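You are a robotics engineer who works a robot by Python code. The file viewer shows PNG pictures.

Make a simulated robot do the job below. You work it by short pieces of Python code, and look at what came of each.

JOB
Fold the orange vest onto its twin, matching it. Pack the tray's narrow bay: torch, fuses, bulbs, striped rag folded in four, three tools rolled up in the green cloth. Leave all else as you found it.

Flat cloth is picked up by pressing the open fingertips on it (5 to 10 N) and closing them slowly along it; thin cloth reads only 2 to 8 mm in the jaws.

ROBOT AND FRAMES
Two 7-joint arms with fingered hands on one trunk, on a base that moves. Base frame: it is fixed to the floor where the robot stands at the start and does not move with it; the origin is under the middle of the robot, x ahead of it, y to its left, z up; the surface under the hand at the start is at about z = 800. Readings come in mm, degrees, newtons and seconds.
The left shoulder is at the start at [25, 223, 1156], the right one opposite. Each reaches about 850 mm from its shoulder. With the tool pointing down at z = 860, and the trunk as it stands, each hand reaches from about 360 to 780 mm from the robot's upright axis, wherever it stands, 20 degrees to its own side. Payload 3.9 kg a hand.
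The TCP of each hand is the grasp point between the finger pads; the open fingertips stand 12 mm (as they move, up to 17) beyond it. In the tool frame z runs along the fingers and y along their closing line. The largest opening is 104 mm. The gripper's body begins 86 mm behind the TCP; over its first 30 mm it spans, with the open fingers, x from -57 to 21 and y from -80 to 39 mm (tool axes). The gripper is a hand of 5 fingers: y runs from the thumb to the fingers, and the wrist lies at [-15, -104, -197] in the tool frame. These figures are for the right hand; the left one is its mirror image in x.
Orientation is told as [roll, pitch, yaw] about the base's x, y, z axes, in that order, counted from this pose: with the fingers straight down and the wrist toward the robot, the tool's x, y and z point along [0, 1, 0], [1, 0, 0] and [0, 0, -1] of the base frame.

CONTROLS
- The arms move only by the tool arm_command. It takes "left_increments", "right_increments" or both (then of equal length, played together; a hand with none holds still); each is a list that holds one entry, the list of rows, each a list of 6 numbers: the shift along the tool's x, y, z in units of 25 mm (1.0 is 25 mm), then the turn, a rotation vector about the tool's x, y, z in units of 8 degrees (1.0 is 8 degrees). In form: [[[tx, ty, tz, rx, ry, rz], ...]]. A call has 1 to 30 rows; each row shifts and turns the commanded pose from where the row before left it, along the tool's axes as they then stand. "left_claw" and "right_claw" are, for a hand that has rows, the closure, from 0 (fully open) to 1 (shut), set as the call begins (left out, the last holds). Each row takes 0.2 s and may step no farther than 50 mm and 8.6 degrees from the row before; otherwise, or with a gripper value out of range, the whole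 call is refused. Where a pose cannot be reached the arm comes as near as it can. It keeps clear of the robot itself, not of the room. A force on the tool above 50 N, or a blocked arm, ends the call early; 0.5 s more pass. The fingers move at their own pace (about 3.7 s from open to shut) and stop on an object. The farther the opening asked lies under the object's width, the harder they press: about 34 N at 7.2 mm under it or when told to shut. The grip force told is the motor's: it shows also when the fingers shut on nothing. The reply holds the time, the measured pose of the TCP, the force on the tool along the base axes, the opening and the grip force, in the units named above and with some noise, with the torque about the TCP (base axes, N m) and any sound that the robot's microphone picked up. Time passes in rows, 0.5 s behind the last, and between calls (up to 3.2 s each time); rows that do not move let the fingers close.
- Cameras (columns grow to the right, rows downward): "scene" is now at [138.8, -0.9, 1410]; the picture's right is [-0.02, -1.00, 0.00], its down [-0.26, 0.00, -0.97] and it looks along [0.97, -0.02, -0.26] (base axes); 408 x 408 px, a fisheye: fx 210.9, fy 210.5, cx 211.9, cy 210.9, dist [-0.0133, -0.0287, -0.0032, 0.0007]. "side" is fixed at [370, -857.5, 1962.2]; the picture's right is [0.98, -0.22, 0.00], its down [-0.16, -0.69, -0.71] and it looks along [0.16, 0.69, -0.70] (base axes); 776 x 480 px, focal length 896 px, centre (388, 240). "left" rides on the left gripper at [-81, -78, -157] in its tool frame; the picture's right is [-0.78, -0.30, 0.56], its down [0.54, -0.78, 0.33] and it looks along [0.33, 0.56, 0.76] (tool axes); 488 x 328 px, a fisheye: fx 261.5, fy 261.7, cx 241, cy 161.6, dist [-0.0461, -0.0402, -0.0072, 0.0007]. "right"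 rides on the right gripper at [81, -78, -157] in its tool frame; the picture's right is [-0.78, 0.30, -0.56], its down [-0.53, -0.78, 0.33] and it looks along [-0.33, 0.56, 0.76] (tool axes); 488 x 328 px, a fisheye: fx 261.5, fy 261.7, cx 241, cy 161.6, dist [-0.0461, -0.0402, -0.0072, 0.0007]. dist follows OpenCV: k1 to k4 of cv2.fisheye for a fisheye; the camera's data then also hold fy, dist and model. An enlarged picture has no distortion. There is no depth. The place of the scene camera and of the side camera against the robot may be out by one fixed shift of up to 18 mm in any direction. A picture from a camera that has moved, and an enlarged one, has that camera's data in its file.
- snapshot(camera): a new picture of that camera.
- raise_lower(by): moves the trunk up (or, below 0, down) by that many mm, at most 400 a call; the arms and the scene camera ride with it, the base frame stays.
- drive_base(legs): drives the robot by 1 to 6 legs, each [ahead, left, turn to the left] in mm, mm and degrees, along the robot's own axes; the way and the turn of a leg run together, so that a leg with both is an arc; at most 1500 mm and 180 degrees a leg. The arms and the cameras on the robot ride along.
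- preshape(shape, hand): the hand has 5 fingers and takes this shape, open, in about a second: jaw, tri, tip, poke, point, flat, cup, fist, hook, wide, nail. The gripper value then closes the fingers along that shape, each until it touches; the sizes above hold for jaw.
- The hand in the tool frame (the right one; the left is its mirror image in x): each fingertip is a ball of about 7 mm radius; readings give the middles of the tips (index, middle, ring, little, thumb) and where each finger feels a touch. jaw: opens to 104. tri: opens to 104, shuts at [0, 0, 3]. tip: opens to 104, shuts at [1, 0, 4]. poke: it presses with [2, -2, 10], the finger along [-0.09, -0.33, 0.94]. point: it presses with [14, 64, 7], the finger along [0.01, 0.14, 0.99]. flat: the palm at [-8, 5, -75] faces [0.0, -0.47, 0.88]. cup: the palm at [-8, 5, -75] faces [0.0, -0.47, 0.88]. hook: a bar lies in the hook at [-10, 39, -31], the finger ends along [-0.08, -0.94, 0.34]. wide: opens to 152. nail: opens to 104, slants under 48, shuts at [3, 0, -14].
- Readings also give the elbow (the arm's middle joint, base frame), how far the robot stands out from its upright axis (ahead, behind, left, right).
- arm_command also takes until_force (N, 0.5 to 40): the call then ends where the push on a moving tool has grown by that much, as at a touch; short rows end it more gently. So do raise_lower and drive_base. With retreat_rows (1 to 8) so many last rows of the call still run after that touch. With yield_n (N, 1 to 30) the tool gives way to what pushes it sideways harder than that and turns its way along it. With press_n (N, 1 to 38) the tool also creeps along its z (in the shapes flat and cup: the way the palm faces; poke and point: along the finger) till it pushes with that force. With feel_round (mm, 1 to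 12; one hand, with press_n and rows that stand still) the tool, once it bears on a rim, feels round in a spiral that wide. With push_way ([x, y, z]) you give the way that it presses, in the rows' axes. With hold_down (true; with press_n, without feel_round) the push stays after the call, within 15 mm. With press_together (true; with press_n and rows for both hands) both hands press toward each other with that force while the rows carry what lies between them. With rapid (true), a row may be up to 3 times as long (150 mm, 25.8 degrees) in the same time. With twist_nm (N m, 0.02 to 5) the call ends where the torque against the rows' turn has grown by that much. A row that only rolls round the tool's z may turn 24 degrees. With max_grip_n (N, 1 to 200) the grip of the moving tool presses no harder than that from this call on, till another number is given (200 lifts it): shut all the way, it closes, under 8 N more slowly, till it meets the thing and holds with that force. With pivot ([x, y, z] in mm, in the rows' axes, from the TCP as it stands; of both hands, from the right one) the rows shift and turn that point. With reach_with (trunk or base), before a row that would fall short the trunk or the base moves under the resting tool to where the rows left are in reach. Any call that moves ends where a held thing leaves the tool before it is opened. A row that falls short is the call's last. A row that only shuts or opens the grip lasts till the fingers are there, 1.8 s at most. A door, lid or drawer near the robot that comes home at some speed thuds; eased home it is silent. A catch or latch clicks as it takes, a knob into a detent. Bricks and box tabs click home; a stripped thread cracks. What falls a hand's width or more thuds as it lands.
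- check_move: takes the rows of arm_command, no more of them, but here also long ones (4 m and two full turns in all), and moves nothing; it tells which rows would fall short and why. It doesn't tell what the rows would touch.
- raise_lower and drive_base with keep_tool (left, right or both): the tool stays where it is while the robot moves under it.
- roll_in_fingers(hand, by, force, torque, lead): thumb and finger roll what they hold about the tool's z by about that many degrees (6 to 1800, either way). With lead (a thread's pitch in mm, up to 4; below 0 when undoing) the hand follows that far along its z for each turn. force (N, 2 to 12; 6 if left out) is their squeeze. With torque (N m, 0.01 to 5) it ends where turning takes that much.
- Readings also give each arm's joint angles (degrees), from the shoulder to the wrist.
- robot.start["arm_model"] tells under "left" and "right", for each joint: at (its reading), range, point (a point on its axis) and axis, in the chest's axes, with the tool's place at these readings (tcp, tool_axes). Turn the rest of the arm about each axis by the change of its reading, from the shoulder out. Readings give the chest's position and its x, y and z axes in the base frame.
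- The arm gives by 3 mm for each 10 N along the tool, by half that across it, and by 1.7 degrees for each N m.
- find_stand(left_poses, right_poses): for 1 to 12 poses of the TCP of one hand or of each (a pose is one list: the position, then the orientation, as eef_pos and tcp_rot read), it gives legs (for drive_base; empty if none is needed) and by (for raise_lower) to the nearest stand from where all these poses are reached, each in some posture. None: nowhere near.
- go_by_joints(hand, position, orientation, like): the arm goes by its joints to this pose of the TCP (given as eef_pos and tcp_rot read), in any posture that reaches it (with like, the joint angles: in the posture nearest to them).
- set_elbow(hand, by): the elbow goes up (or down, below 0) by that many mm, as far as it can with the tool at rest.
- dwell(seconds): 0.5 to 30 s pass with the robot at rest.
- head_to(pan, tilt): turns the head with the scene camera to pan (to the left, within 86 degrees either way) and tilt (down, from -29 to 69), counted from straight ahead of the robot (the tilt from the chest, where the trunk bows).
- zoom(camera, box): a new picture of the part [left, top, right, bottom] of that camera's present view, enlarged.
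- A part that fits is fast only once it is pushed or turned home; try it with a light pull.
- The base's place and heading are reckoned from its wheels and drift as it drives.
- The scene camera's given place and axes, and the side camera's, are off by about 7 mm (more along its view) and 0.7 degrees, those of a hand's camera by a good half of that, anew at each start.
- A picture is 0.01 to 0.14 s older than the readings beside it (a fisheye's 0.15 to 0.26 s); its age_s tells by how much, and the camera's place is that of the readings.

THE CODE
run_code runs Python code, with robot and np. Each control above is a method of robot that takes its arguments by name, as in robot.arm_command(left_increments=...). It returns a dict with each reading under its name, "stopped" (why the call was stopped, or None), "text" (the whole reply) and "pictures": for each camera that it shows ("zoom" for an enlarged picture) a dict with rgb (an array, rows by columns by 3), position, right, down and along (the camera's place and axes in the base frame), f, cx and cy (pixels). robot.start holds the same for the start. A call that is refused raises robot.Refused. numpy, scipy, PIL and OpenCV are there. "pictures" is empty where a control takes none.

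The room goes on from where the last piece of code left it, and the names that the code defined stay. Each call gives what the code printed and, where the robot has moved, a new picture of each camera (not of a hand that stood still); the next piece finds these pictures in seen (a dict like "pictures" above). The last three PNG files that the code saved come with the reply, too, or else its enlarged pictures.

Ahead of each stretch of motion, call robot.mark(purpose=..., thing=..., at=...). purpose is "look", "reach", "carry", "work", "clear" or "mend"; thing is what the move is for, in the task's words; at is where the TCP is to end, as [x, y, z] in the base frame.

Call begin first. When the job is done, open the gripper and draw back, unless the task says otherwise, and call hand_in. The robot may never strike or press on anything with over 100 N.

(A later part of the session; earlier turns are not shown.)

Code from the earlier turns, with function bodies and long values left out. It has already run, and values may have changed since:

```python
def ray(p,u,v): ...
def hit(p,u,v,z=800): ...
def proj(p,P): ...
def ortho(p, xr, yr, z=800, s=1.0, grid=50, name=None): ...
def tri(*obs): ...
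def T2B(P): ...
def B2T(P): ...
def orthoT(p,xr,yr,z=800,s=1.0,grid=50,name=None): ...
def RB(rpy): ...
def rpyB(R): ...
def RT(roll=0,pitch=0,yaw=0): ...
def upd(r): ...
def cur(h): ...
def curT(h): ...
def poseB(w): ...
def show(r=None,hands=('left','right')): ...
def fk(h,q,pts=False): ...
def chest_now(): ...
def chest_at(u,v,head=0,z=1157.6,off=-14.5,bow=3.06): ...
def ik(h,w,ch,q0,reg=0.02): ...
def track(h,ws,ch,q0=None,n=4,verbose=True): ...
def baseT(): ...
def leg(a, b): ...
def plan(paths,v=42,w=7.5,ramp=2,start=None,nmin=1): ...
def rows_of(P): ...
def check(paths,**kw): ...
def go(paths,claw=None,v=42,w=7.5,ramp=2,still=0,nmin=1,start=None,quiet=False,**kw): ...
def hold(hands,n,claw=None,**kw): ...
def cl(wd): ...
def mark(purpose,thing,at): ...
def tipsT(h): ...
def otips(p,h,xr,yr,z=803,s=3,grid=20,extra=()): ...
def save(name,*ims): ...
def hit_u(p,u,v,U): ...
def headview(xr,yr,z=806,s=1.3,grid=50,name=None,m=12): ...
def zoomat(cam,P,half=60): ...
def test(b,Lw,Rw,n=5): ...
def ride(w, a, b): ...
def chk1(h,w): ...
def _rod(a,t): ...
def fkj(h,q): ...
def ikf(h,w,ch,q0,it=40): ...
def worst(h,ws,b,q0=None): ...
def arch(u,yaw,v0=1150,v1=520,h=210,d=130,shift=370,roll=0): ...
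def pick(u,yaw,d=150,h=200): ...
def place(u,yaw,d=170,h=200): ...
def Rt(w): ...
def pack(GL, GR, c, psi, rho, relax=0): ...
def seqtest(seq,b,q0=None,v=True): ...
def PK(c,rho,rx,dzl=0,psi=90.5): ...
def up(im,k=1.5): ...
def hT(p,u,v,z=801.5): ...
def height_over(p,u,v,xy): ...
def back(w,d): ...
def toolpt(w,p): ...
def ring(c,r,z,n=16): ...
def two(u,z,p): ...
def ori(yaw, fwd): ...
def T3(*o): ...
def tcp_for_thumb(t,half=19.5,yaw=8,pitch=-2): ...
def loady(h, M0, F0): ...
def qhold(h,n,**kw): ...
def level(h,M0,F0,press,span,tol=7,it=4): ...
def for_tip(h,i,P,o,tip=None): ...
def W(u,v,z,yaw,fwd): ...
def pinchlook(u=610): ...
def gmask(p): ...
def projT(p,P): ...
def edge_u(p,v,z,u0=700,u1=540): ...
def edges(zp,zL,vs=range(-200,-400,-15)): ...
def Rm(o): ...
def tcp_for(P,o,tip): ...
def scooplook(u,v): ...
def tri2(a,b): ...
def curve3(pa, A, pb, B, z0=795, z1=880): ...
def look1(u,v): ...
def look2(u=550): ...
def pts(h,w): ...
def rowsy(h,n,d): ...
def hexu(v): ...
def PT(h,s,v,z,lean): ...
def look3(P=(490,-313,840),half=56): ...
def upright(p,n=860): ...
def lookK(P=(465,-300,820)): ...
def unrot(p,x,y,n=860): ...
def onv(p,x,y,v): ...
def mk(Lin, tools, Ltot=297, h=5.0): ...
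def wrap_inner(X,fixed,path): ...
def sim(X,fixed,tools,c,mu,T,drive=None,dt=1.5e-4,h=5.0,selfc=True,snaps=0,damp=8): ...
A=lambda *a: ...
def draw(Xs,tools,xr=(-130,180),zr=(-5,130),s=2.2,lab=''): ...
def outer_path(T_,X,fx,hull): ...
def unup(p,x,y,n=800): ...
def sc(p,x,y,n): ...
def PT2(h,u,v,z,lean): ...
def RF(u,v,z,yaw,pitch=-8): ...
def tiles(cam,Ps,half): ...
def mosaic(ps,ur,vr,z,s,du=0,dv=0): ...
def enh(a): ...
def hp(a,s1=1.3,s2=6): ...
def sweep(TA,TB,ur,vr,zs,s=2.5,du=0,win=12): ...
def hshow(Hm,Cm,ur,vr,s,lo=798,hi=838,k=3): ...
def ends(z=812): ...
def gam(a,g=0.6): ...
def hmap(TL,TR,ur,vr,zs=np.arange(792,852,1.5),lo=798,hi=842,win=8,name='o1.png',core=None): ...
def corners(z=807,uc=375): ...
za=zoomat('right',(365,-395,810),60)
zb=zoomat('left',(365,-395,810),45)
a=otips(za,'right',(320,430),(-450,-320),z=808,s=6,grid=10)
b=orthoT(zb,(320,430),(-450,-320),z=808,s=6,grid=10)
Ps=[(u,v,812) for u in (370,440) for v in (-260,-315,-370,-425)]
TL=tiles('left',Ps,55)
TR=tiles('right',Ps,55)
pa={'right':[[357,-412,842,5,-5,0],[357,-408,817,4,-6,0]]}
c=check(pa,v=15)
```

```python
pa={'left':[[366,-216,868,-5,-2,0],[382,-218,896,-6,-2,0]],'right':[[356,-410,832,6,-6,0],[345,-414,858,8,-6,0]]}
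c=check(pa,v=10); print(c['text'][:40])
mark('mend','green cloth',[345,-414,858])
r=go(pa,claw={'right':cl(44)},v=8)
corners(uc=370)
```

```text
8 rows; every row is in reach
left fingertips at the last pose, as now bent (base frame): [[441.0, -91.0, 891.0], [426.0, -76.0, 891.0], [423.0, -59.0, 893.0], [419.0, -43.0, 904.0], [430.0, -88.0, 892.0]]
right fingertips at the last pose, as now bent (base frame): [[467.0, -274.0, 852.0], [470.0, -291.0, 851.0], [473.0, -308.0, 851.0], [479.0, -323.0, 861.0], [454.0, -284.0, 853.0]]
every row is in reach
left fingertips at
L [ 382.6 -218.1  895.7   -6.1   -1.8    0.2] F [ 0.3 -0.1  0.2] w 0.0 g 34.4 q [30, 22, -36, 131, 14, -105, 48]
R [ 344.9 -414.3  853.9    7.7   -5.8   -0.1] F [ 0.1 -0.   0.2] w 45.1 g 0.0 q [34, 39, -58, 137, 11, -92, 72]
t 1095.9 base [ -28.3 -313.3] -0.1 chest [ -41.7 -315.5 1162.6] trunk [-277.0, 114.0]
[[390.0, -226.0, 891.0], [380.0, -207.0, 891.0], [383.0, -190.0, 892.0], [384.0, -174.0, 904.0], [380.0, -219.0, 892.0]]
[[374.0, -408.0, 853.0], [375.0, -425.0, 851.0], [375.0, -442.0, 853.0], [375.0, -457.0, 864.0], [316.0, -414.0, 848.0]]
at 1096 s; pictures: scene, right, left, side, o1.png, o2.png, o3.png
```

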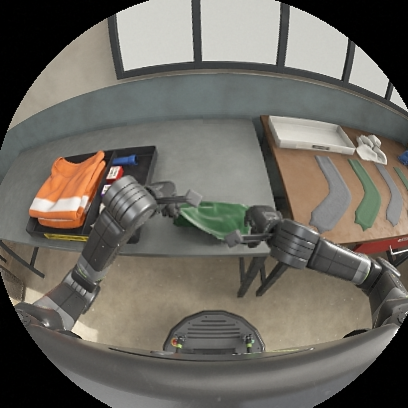

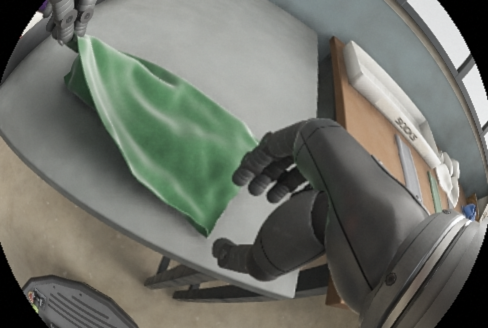

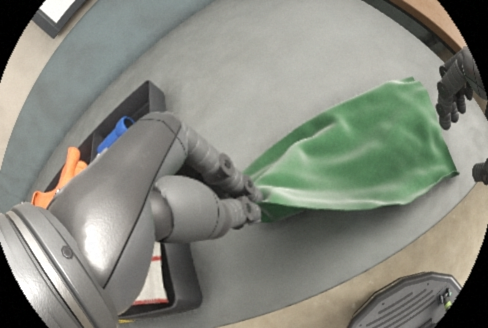

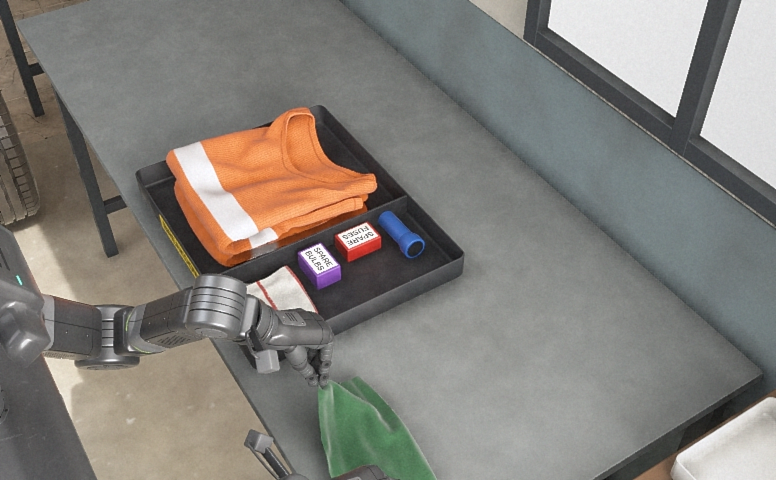

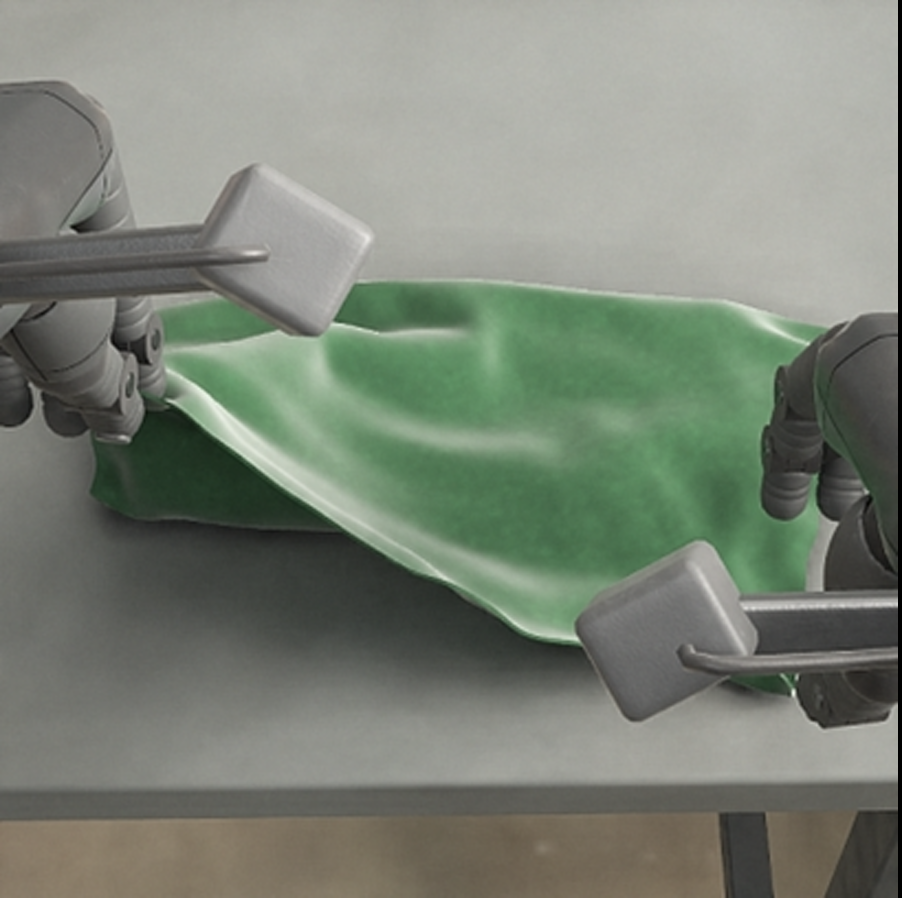

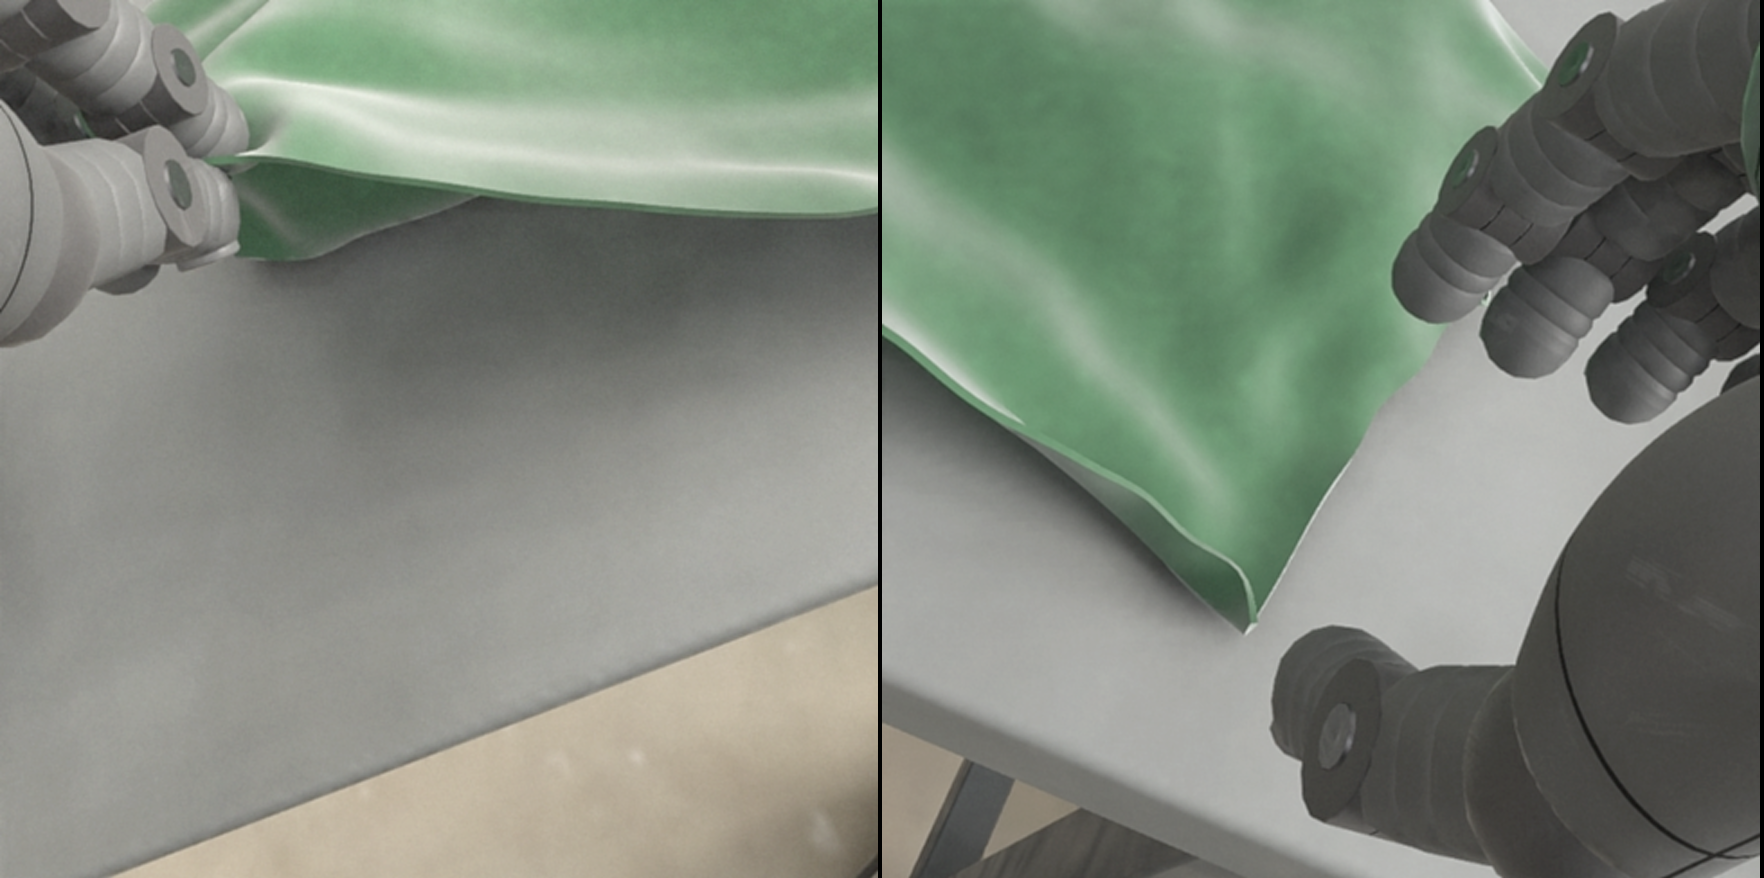

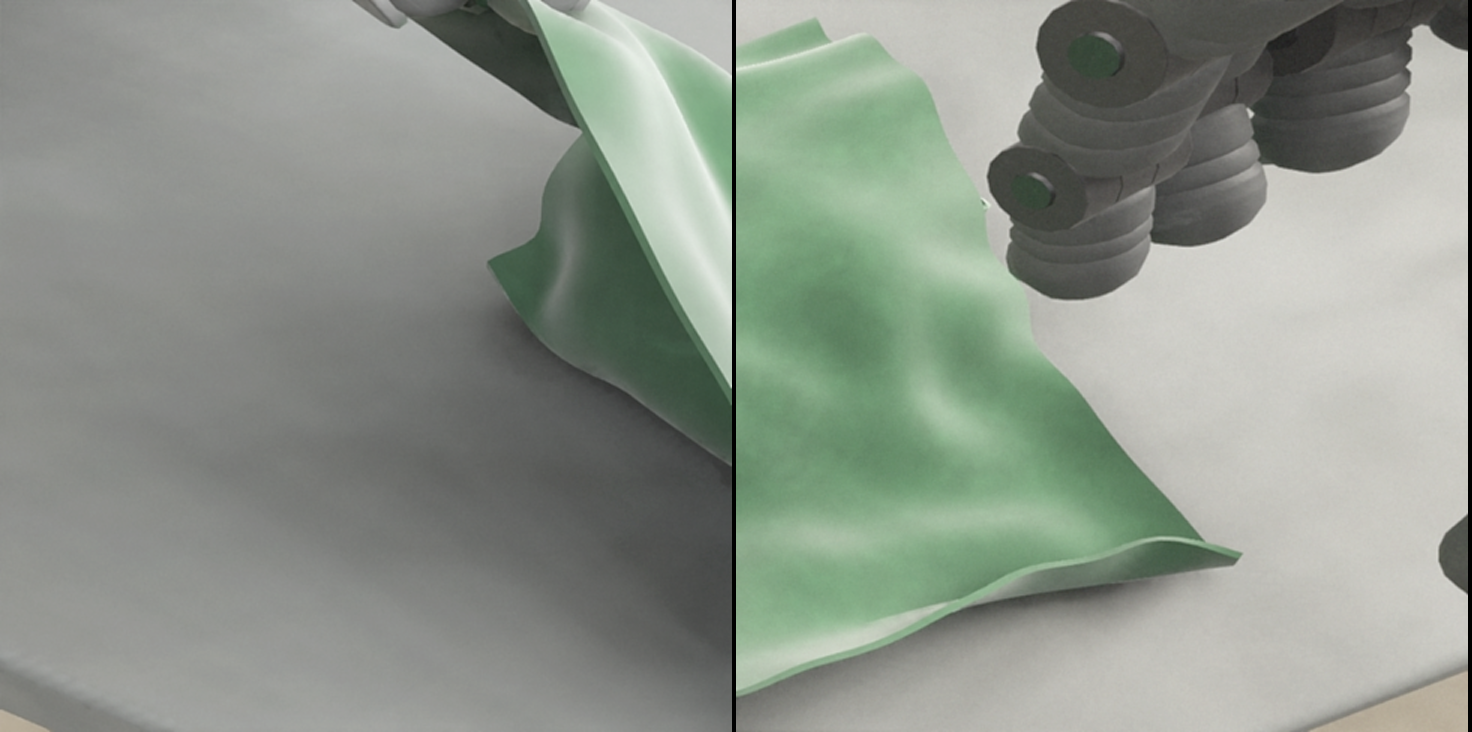

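```python
za=zoomat('right',(345,-395,810),50); zb=zoomat('left',(345,-395,810),32)
a=otips(za,'right',(305,395),(-445,-335),z=808,s=7,grid=10); b=orthoT(zb,(305,395),(-445,-335),z=808,s=7,grid=10)
save('o1.png',gam(a,.8),gam(b,.8))
save('o2.png',up(gam(za['rgb'],.8),1.6),up(gam(zb['rgb'],.8),1.6))
print(za['position'],B2T(np.array(za['position'])),B2T(np.array(zb['position'])))
```

```text
[ 349.8 -255.8 1012.1] [ 250.6 -353.6 1012.1] [ 299.5 -282.5 1058.1]
at 1096 s; pictures: o1.png, o2.png
```

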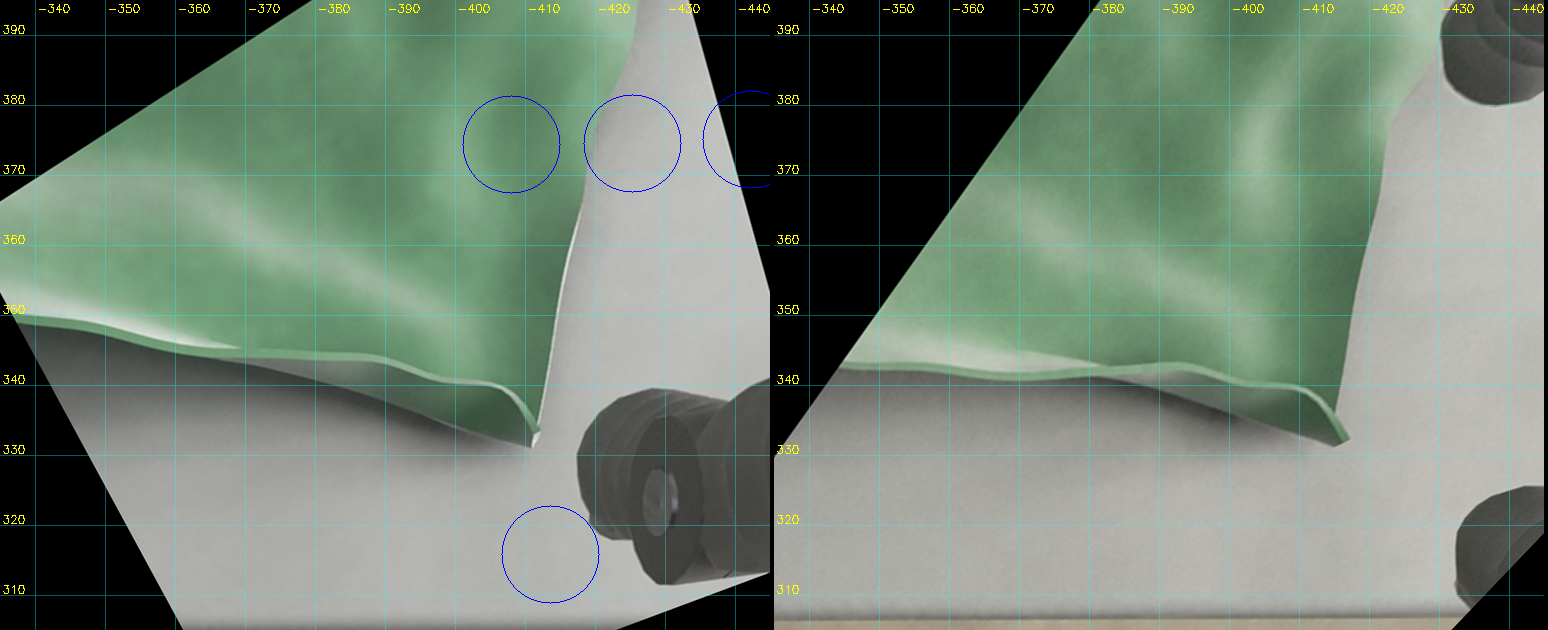

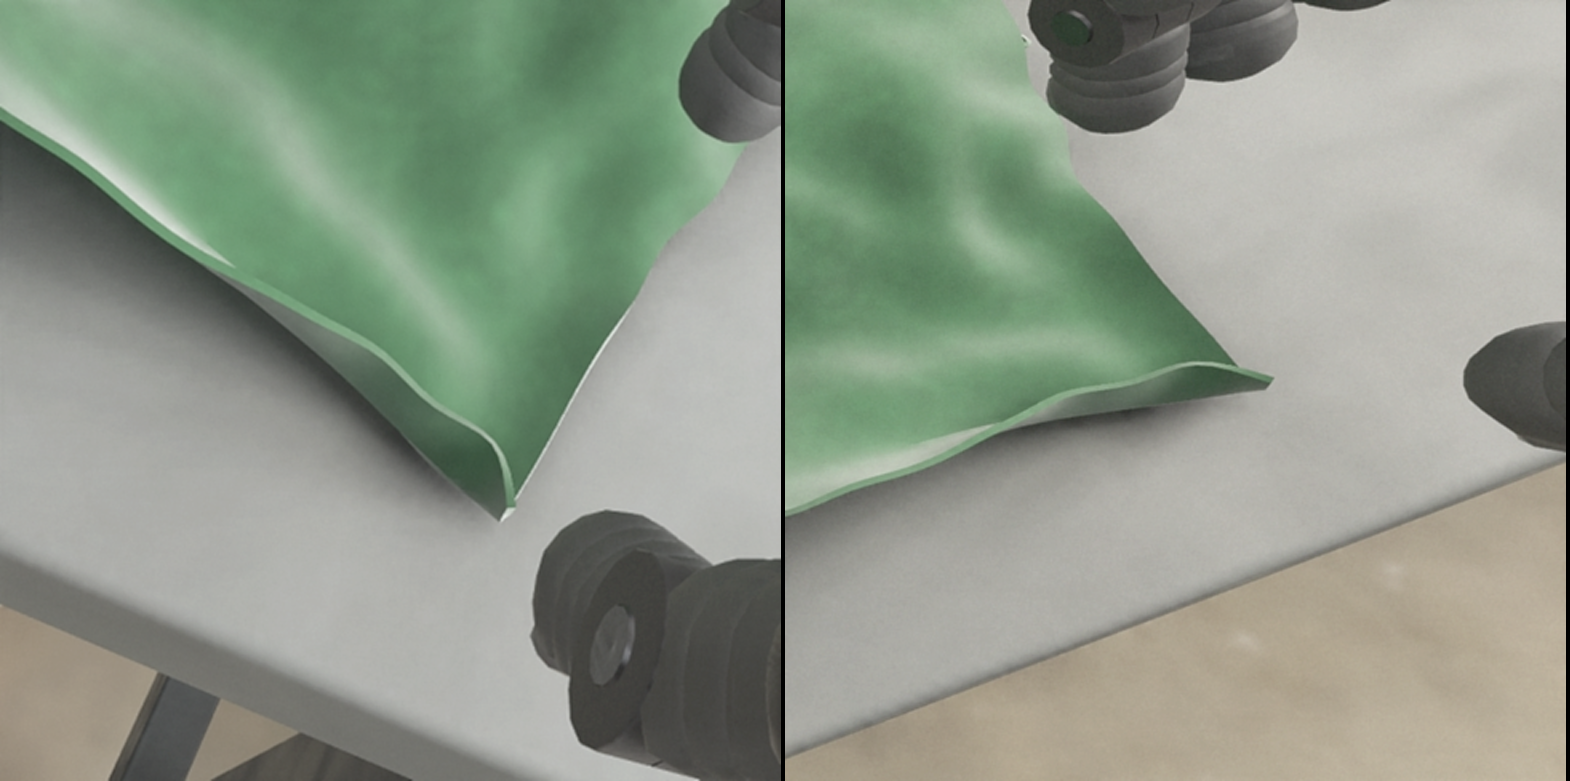

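```python
pa={'right':[[341,-396,836,6,-4,0],[340,-394,813.5,5,-3,0]]}
c=check(pa,v=9); print(c['text'][:40])
mark('reach','green cloth',[340,-394,813])
r=go(pa,claw={'right':cl(24)},v=9,still=1)
zr=zoomat('right',(345,-395,812),55); save('o1.png',up(gam(zr['rgb'],.75),1.6))
print(np.round(tipsT('right')).tolist())
```

```text
8 rows; every row is in reach
right fingertips at the last pose, as now bent (base frame): [[473.0, -250.0, 812.0], [478.0, -267.0, 810.0], [485.0, -283.0, 813.0], [490.0, -297.0, 824.0], [419.0, -275.0, 809.0]]
every row is in reach
right fingertips a
R [ 340.2 -394.2  814.6    5.3   -3.2    0.1] F [0.  0.  0.4] w 23.5 g 0.0 q [33, 34, -63, 131, 7, -92, 72]
t 1098.0 base [ -28.3 -313.3] -0.1 chest [ -41.8 -315.3 1162.9] trunk [-277.0, 114.0]
[[360.0, -388.0, 812.0], [360.0, -404.0, 811.0], [359.0, -422.0, 813.0], [363.0, -438.0, 824.0], [320.0, -394.0, 810.0]]
at 1098 s; pictures: scene, right, side, o1.png
```

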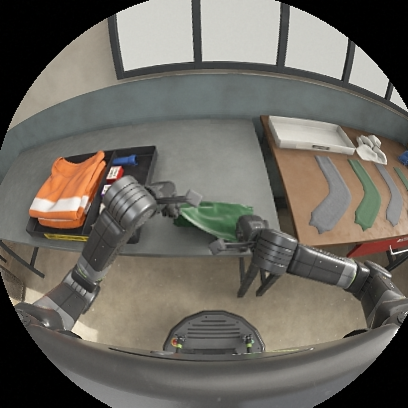

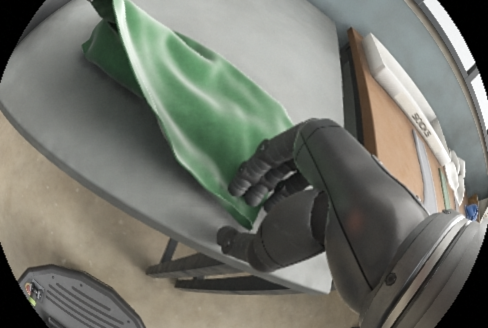

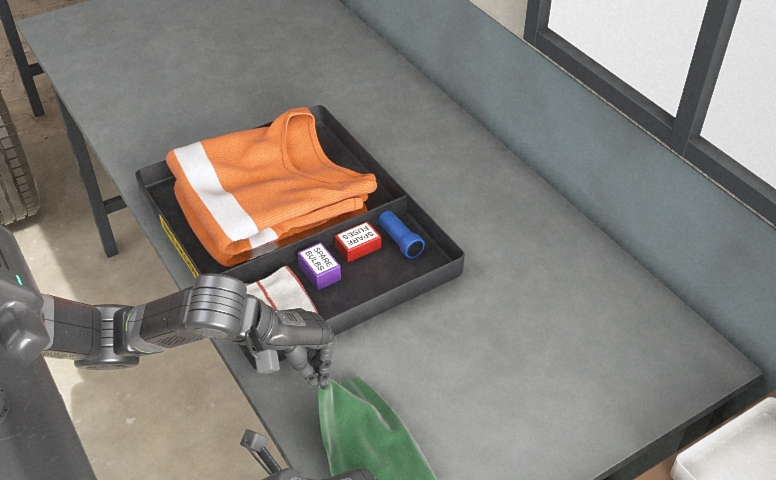

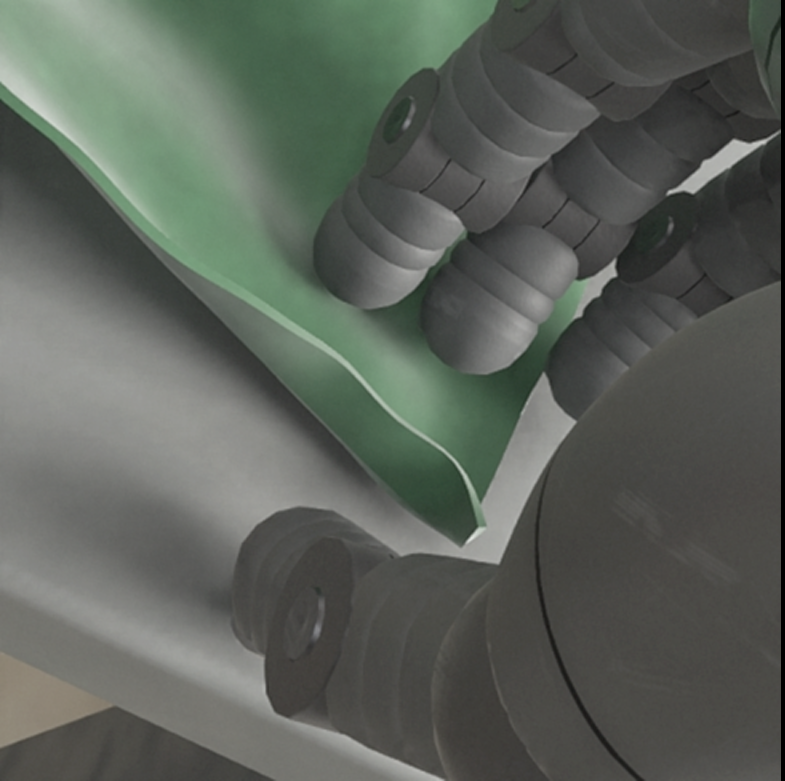

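```python
mark('work','green cloth',[340,-394,812])
r=go({'right':[[340.5,-394,812.3,5,-3,0]]},claw={'right':1.0},v=3,still=5)
zr=zoomat('right',(345,-395,812),55); zl=zoomat('left',(345,-395,812),25); save('o1.png',up(gam(zr['rgb'],.75),1.6),up(gam(zl['rgb'],.75),1.6))
print(np.round(tipsT('right')).tolist())
```

```text
R [ 340.2 -393.5  814.5    4.8   -2.9    0.2] F [0.2 1.2 6.4] w 0.0 g 33.6 q [33, 34, -64, 131, 7, -92, 72]
t 1100.2 base [ -28.4 -313.3] -0.1 chest [ -42.4 -315.4 1162.9] trunk [-277.0, 114.0]
[[343.0, -386.0, 811.0], [345.0, -402.0, 809.0], [340.0, -422.0, 812.0], [342.0, -438.0, 823.0], [340.0, -393.0, 812.0]]
at 1101 s; pictures: scene, right, side, o1.png
```

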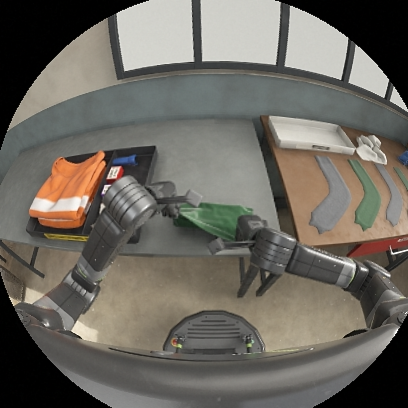

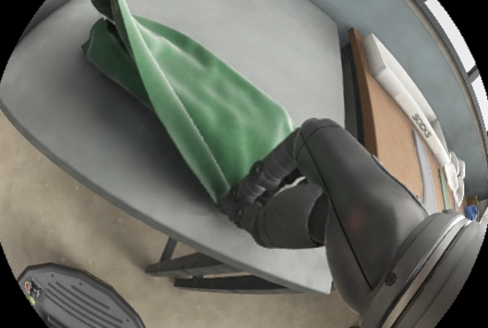

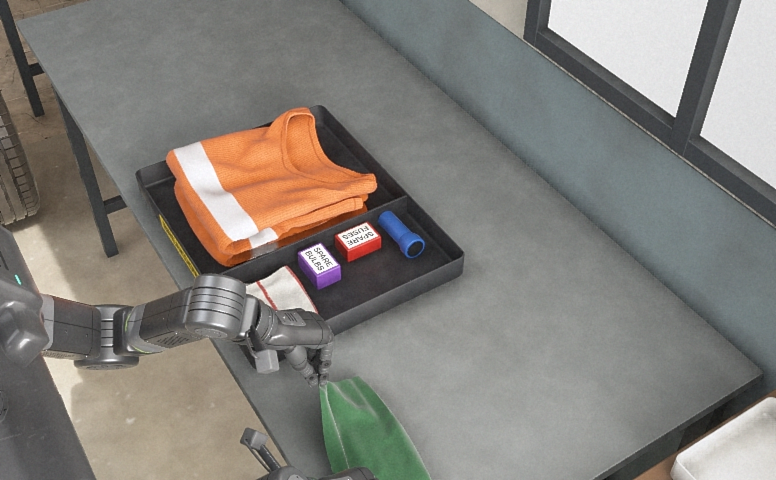

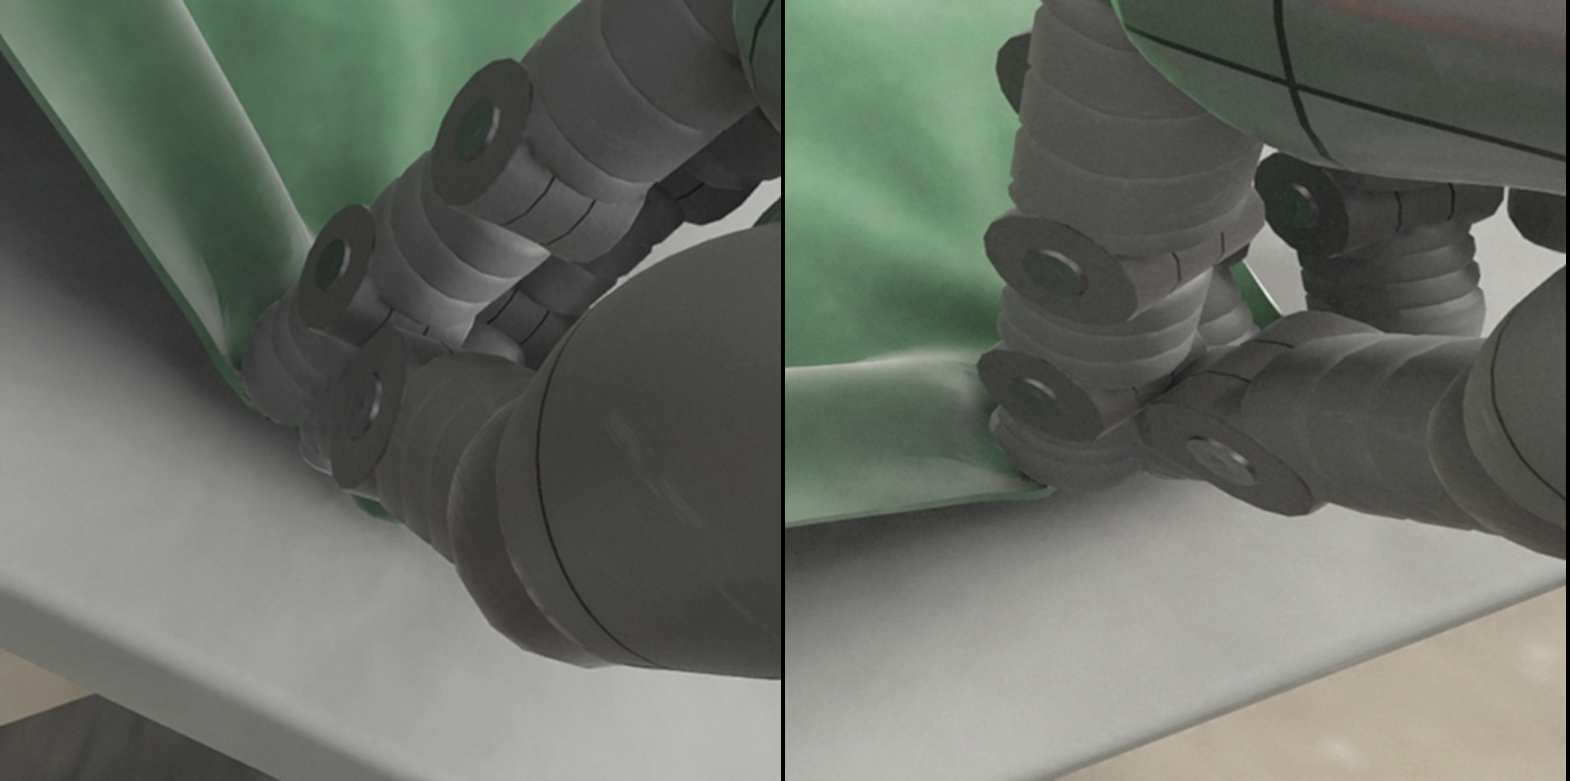

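```python
pa={'right':[[348,-402,850,5,-3,0],[362,-410,880,6,-2,0],[380,-414,900,6,-2,0]]}
c=check(pa,v=12); print(c['text'][:40])
mark('work','green cloth',[380,-414,900])
r=go(pa,v=11)
z1 = zoomat('scene',(420,-315,830),50); save('o1.png', up(gam(z1['rgb'],.75),2.2))
zl=zoomat('left',(410,-290,830),130); zr=zoomat('right',(410,-340,830),130)
save('o2.png', up(gam(zl['rgb'],.75),1.8), up(gam(zr['rgb'],.75),1.8))
```

```text
11 rows; every row is in reach
right fingertips at the last pose, as now bent (base frame): [[492.0, -265.0, 894.0], [500.0, -280.0, 891.0], [501.0, -299.0, 894.0], [507.0, -314.0, 904.0], [493.0, -273.0, 896.0]]
every row is in reach
right fingertips a
R [ 379.9 -414.8  897.3    5.8   -1.9   -0.2] F [ 0.3  0.1 -0.1] w 0.0 g 34.4 q [44, 34, -52, 132, 24, -99, 67]
t 1104.2 base [ -28.4 -313.3] -0.1 chest [ -41.3 -315.3 1162.3] trunk [-277.0, 114.0]
at 1104 s; pictures: scene, right, side, o1.png, o2.png
```

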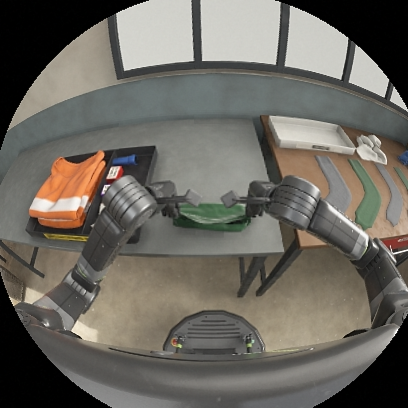

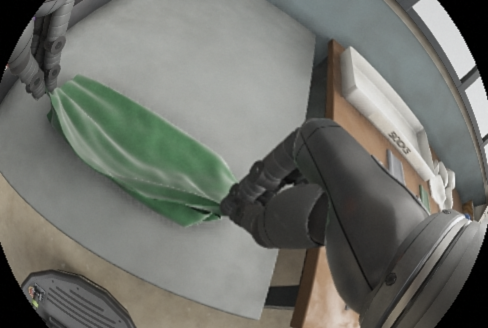

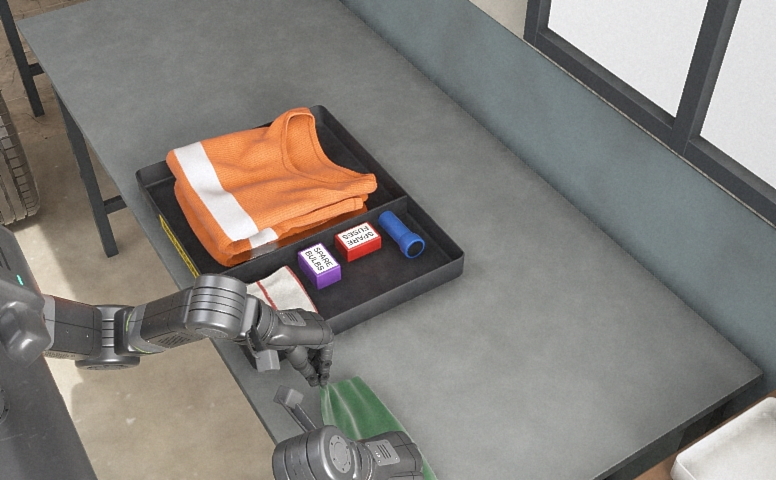

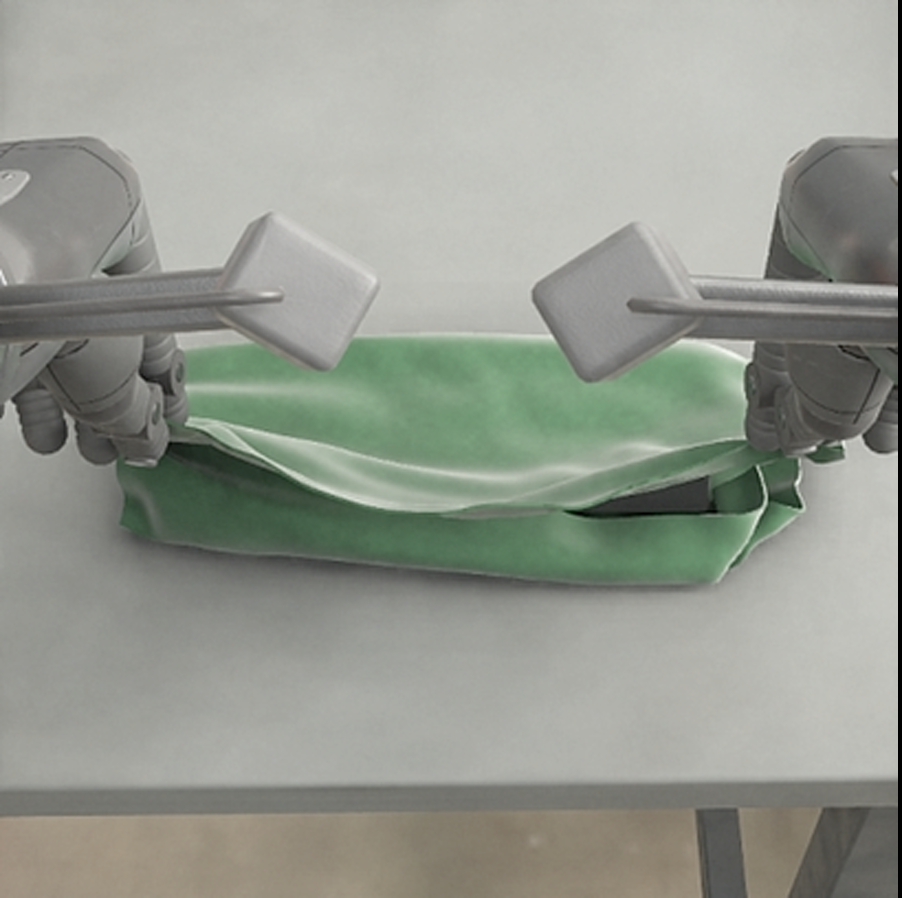

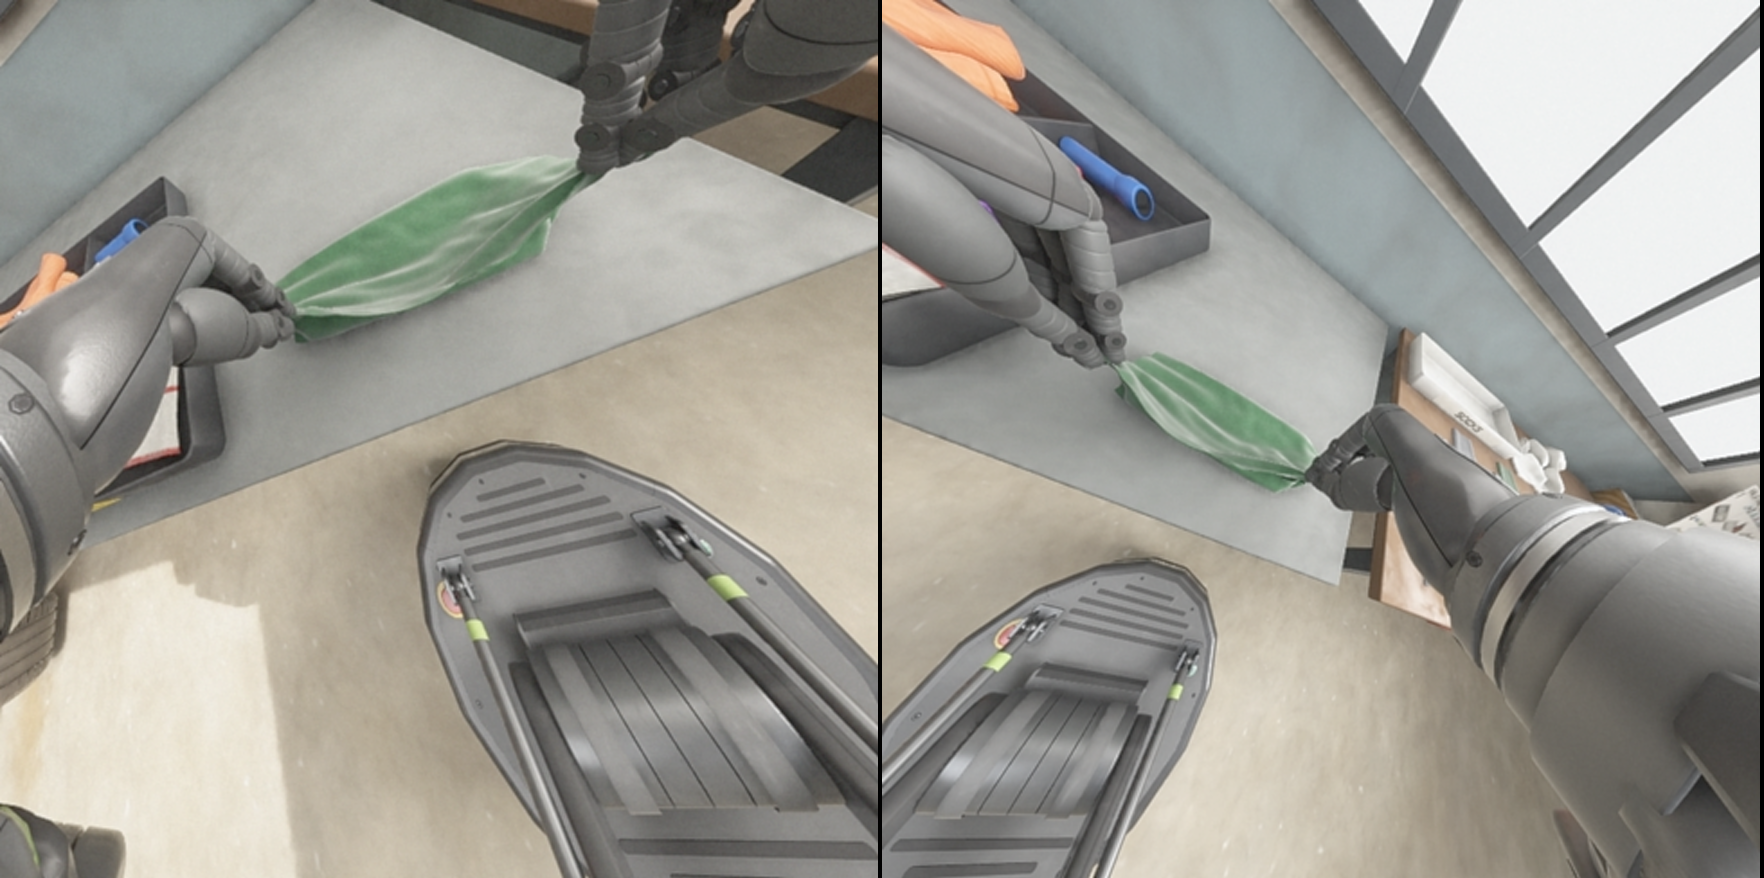

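```python
pa={'left':[[420,-216,918,-6,-2,0],[470,-214,928,-6,-2,0]],'right':[[420,-414,924,6,-2,0],[470,-414,934,6,-2,0]]}
c=check(pa,v=12); print(c['text'][:40])
mark('mend','green cloth',[470,-214,928])
r=go(pa,v=14)
z1 = zoomat('scene',(425,-315,820),44); save('o1.png', up(gam(z1['rgb'],.75),2.2))
Ps=[(u,v,815) for u in (420,) for v in (-215,-280,-350,-415)]
TL=tiles('left',Ps,50); TR=tiles('right',Ps,50)
ur=(360,490); vr=(-455,-175)
a,_=mosaic(TL,ur,vr,815,3.2); b,_=mosaic(TR,ur,vr,815,3.2)
save('o2.png',gam(a.astype(np.uint8),.7),gam(b.astype(np.uint8),.7))
save('o3.png',gam(orthoT(z1,(360,490),(-455,-175),z=815,s=5,grid=20),.75))
```

```text
11 rows; every row is in reach
left fingertips at the last pose, as now bent (base frame): [[523.0, -58.0, 923.0], [507.0, -45.0, 924.0], [504.0, -27.0, 925.0], [501.0, -11.0, 936.0], [512.0, -56.0, 924.0]]
right fingertips at the last pose, as now bent (base frame): [[577.0, -236.0, 930.0], [585.0, -250.0, 928.0], [586.0, -270.0, 931.0], [593.0, -284.0, 941.0], [579.0, -245.0, 932.0]]
every row is in reach
left fingertips at
L [ 470.  -214.4  927.9   -6.1   -2.1    0.1] F [ 0.5 -0.1  0.3] w 0.0 g 34.5 q [42, 19, -33, 115, 19, -101, 43]
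R [ 470.4 -413.5  933.5    6.3   -1.8   -0.2] F [0.  0.1 0. ] w 0.0 g 33.9 q [54, 30, -49, 115, 32, -95, 58]
t 1107.1 base [ -28.4 -313.3] -0.1 chest [ -40.5 -315.2 1162.6] trunk [-277.0, 114.0]
at 1107 s; pictures: scene, right, left, side, o1.png, o2.png, o3.png
```

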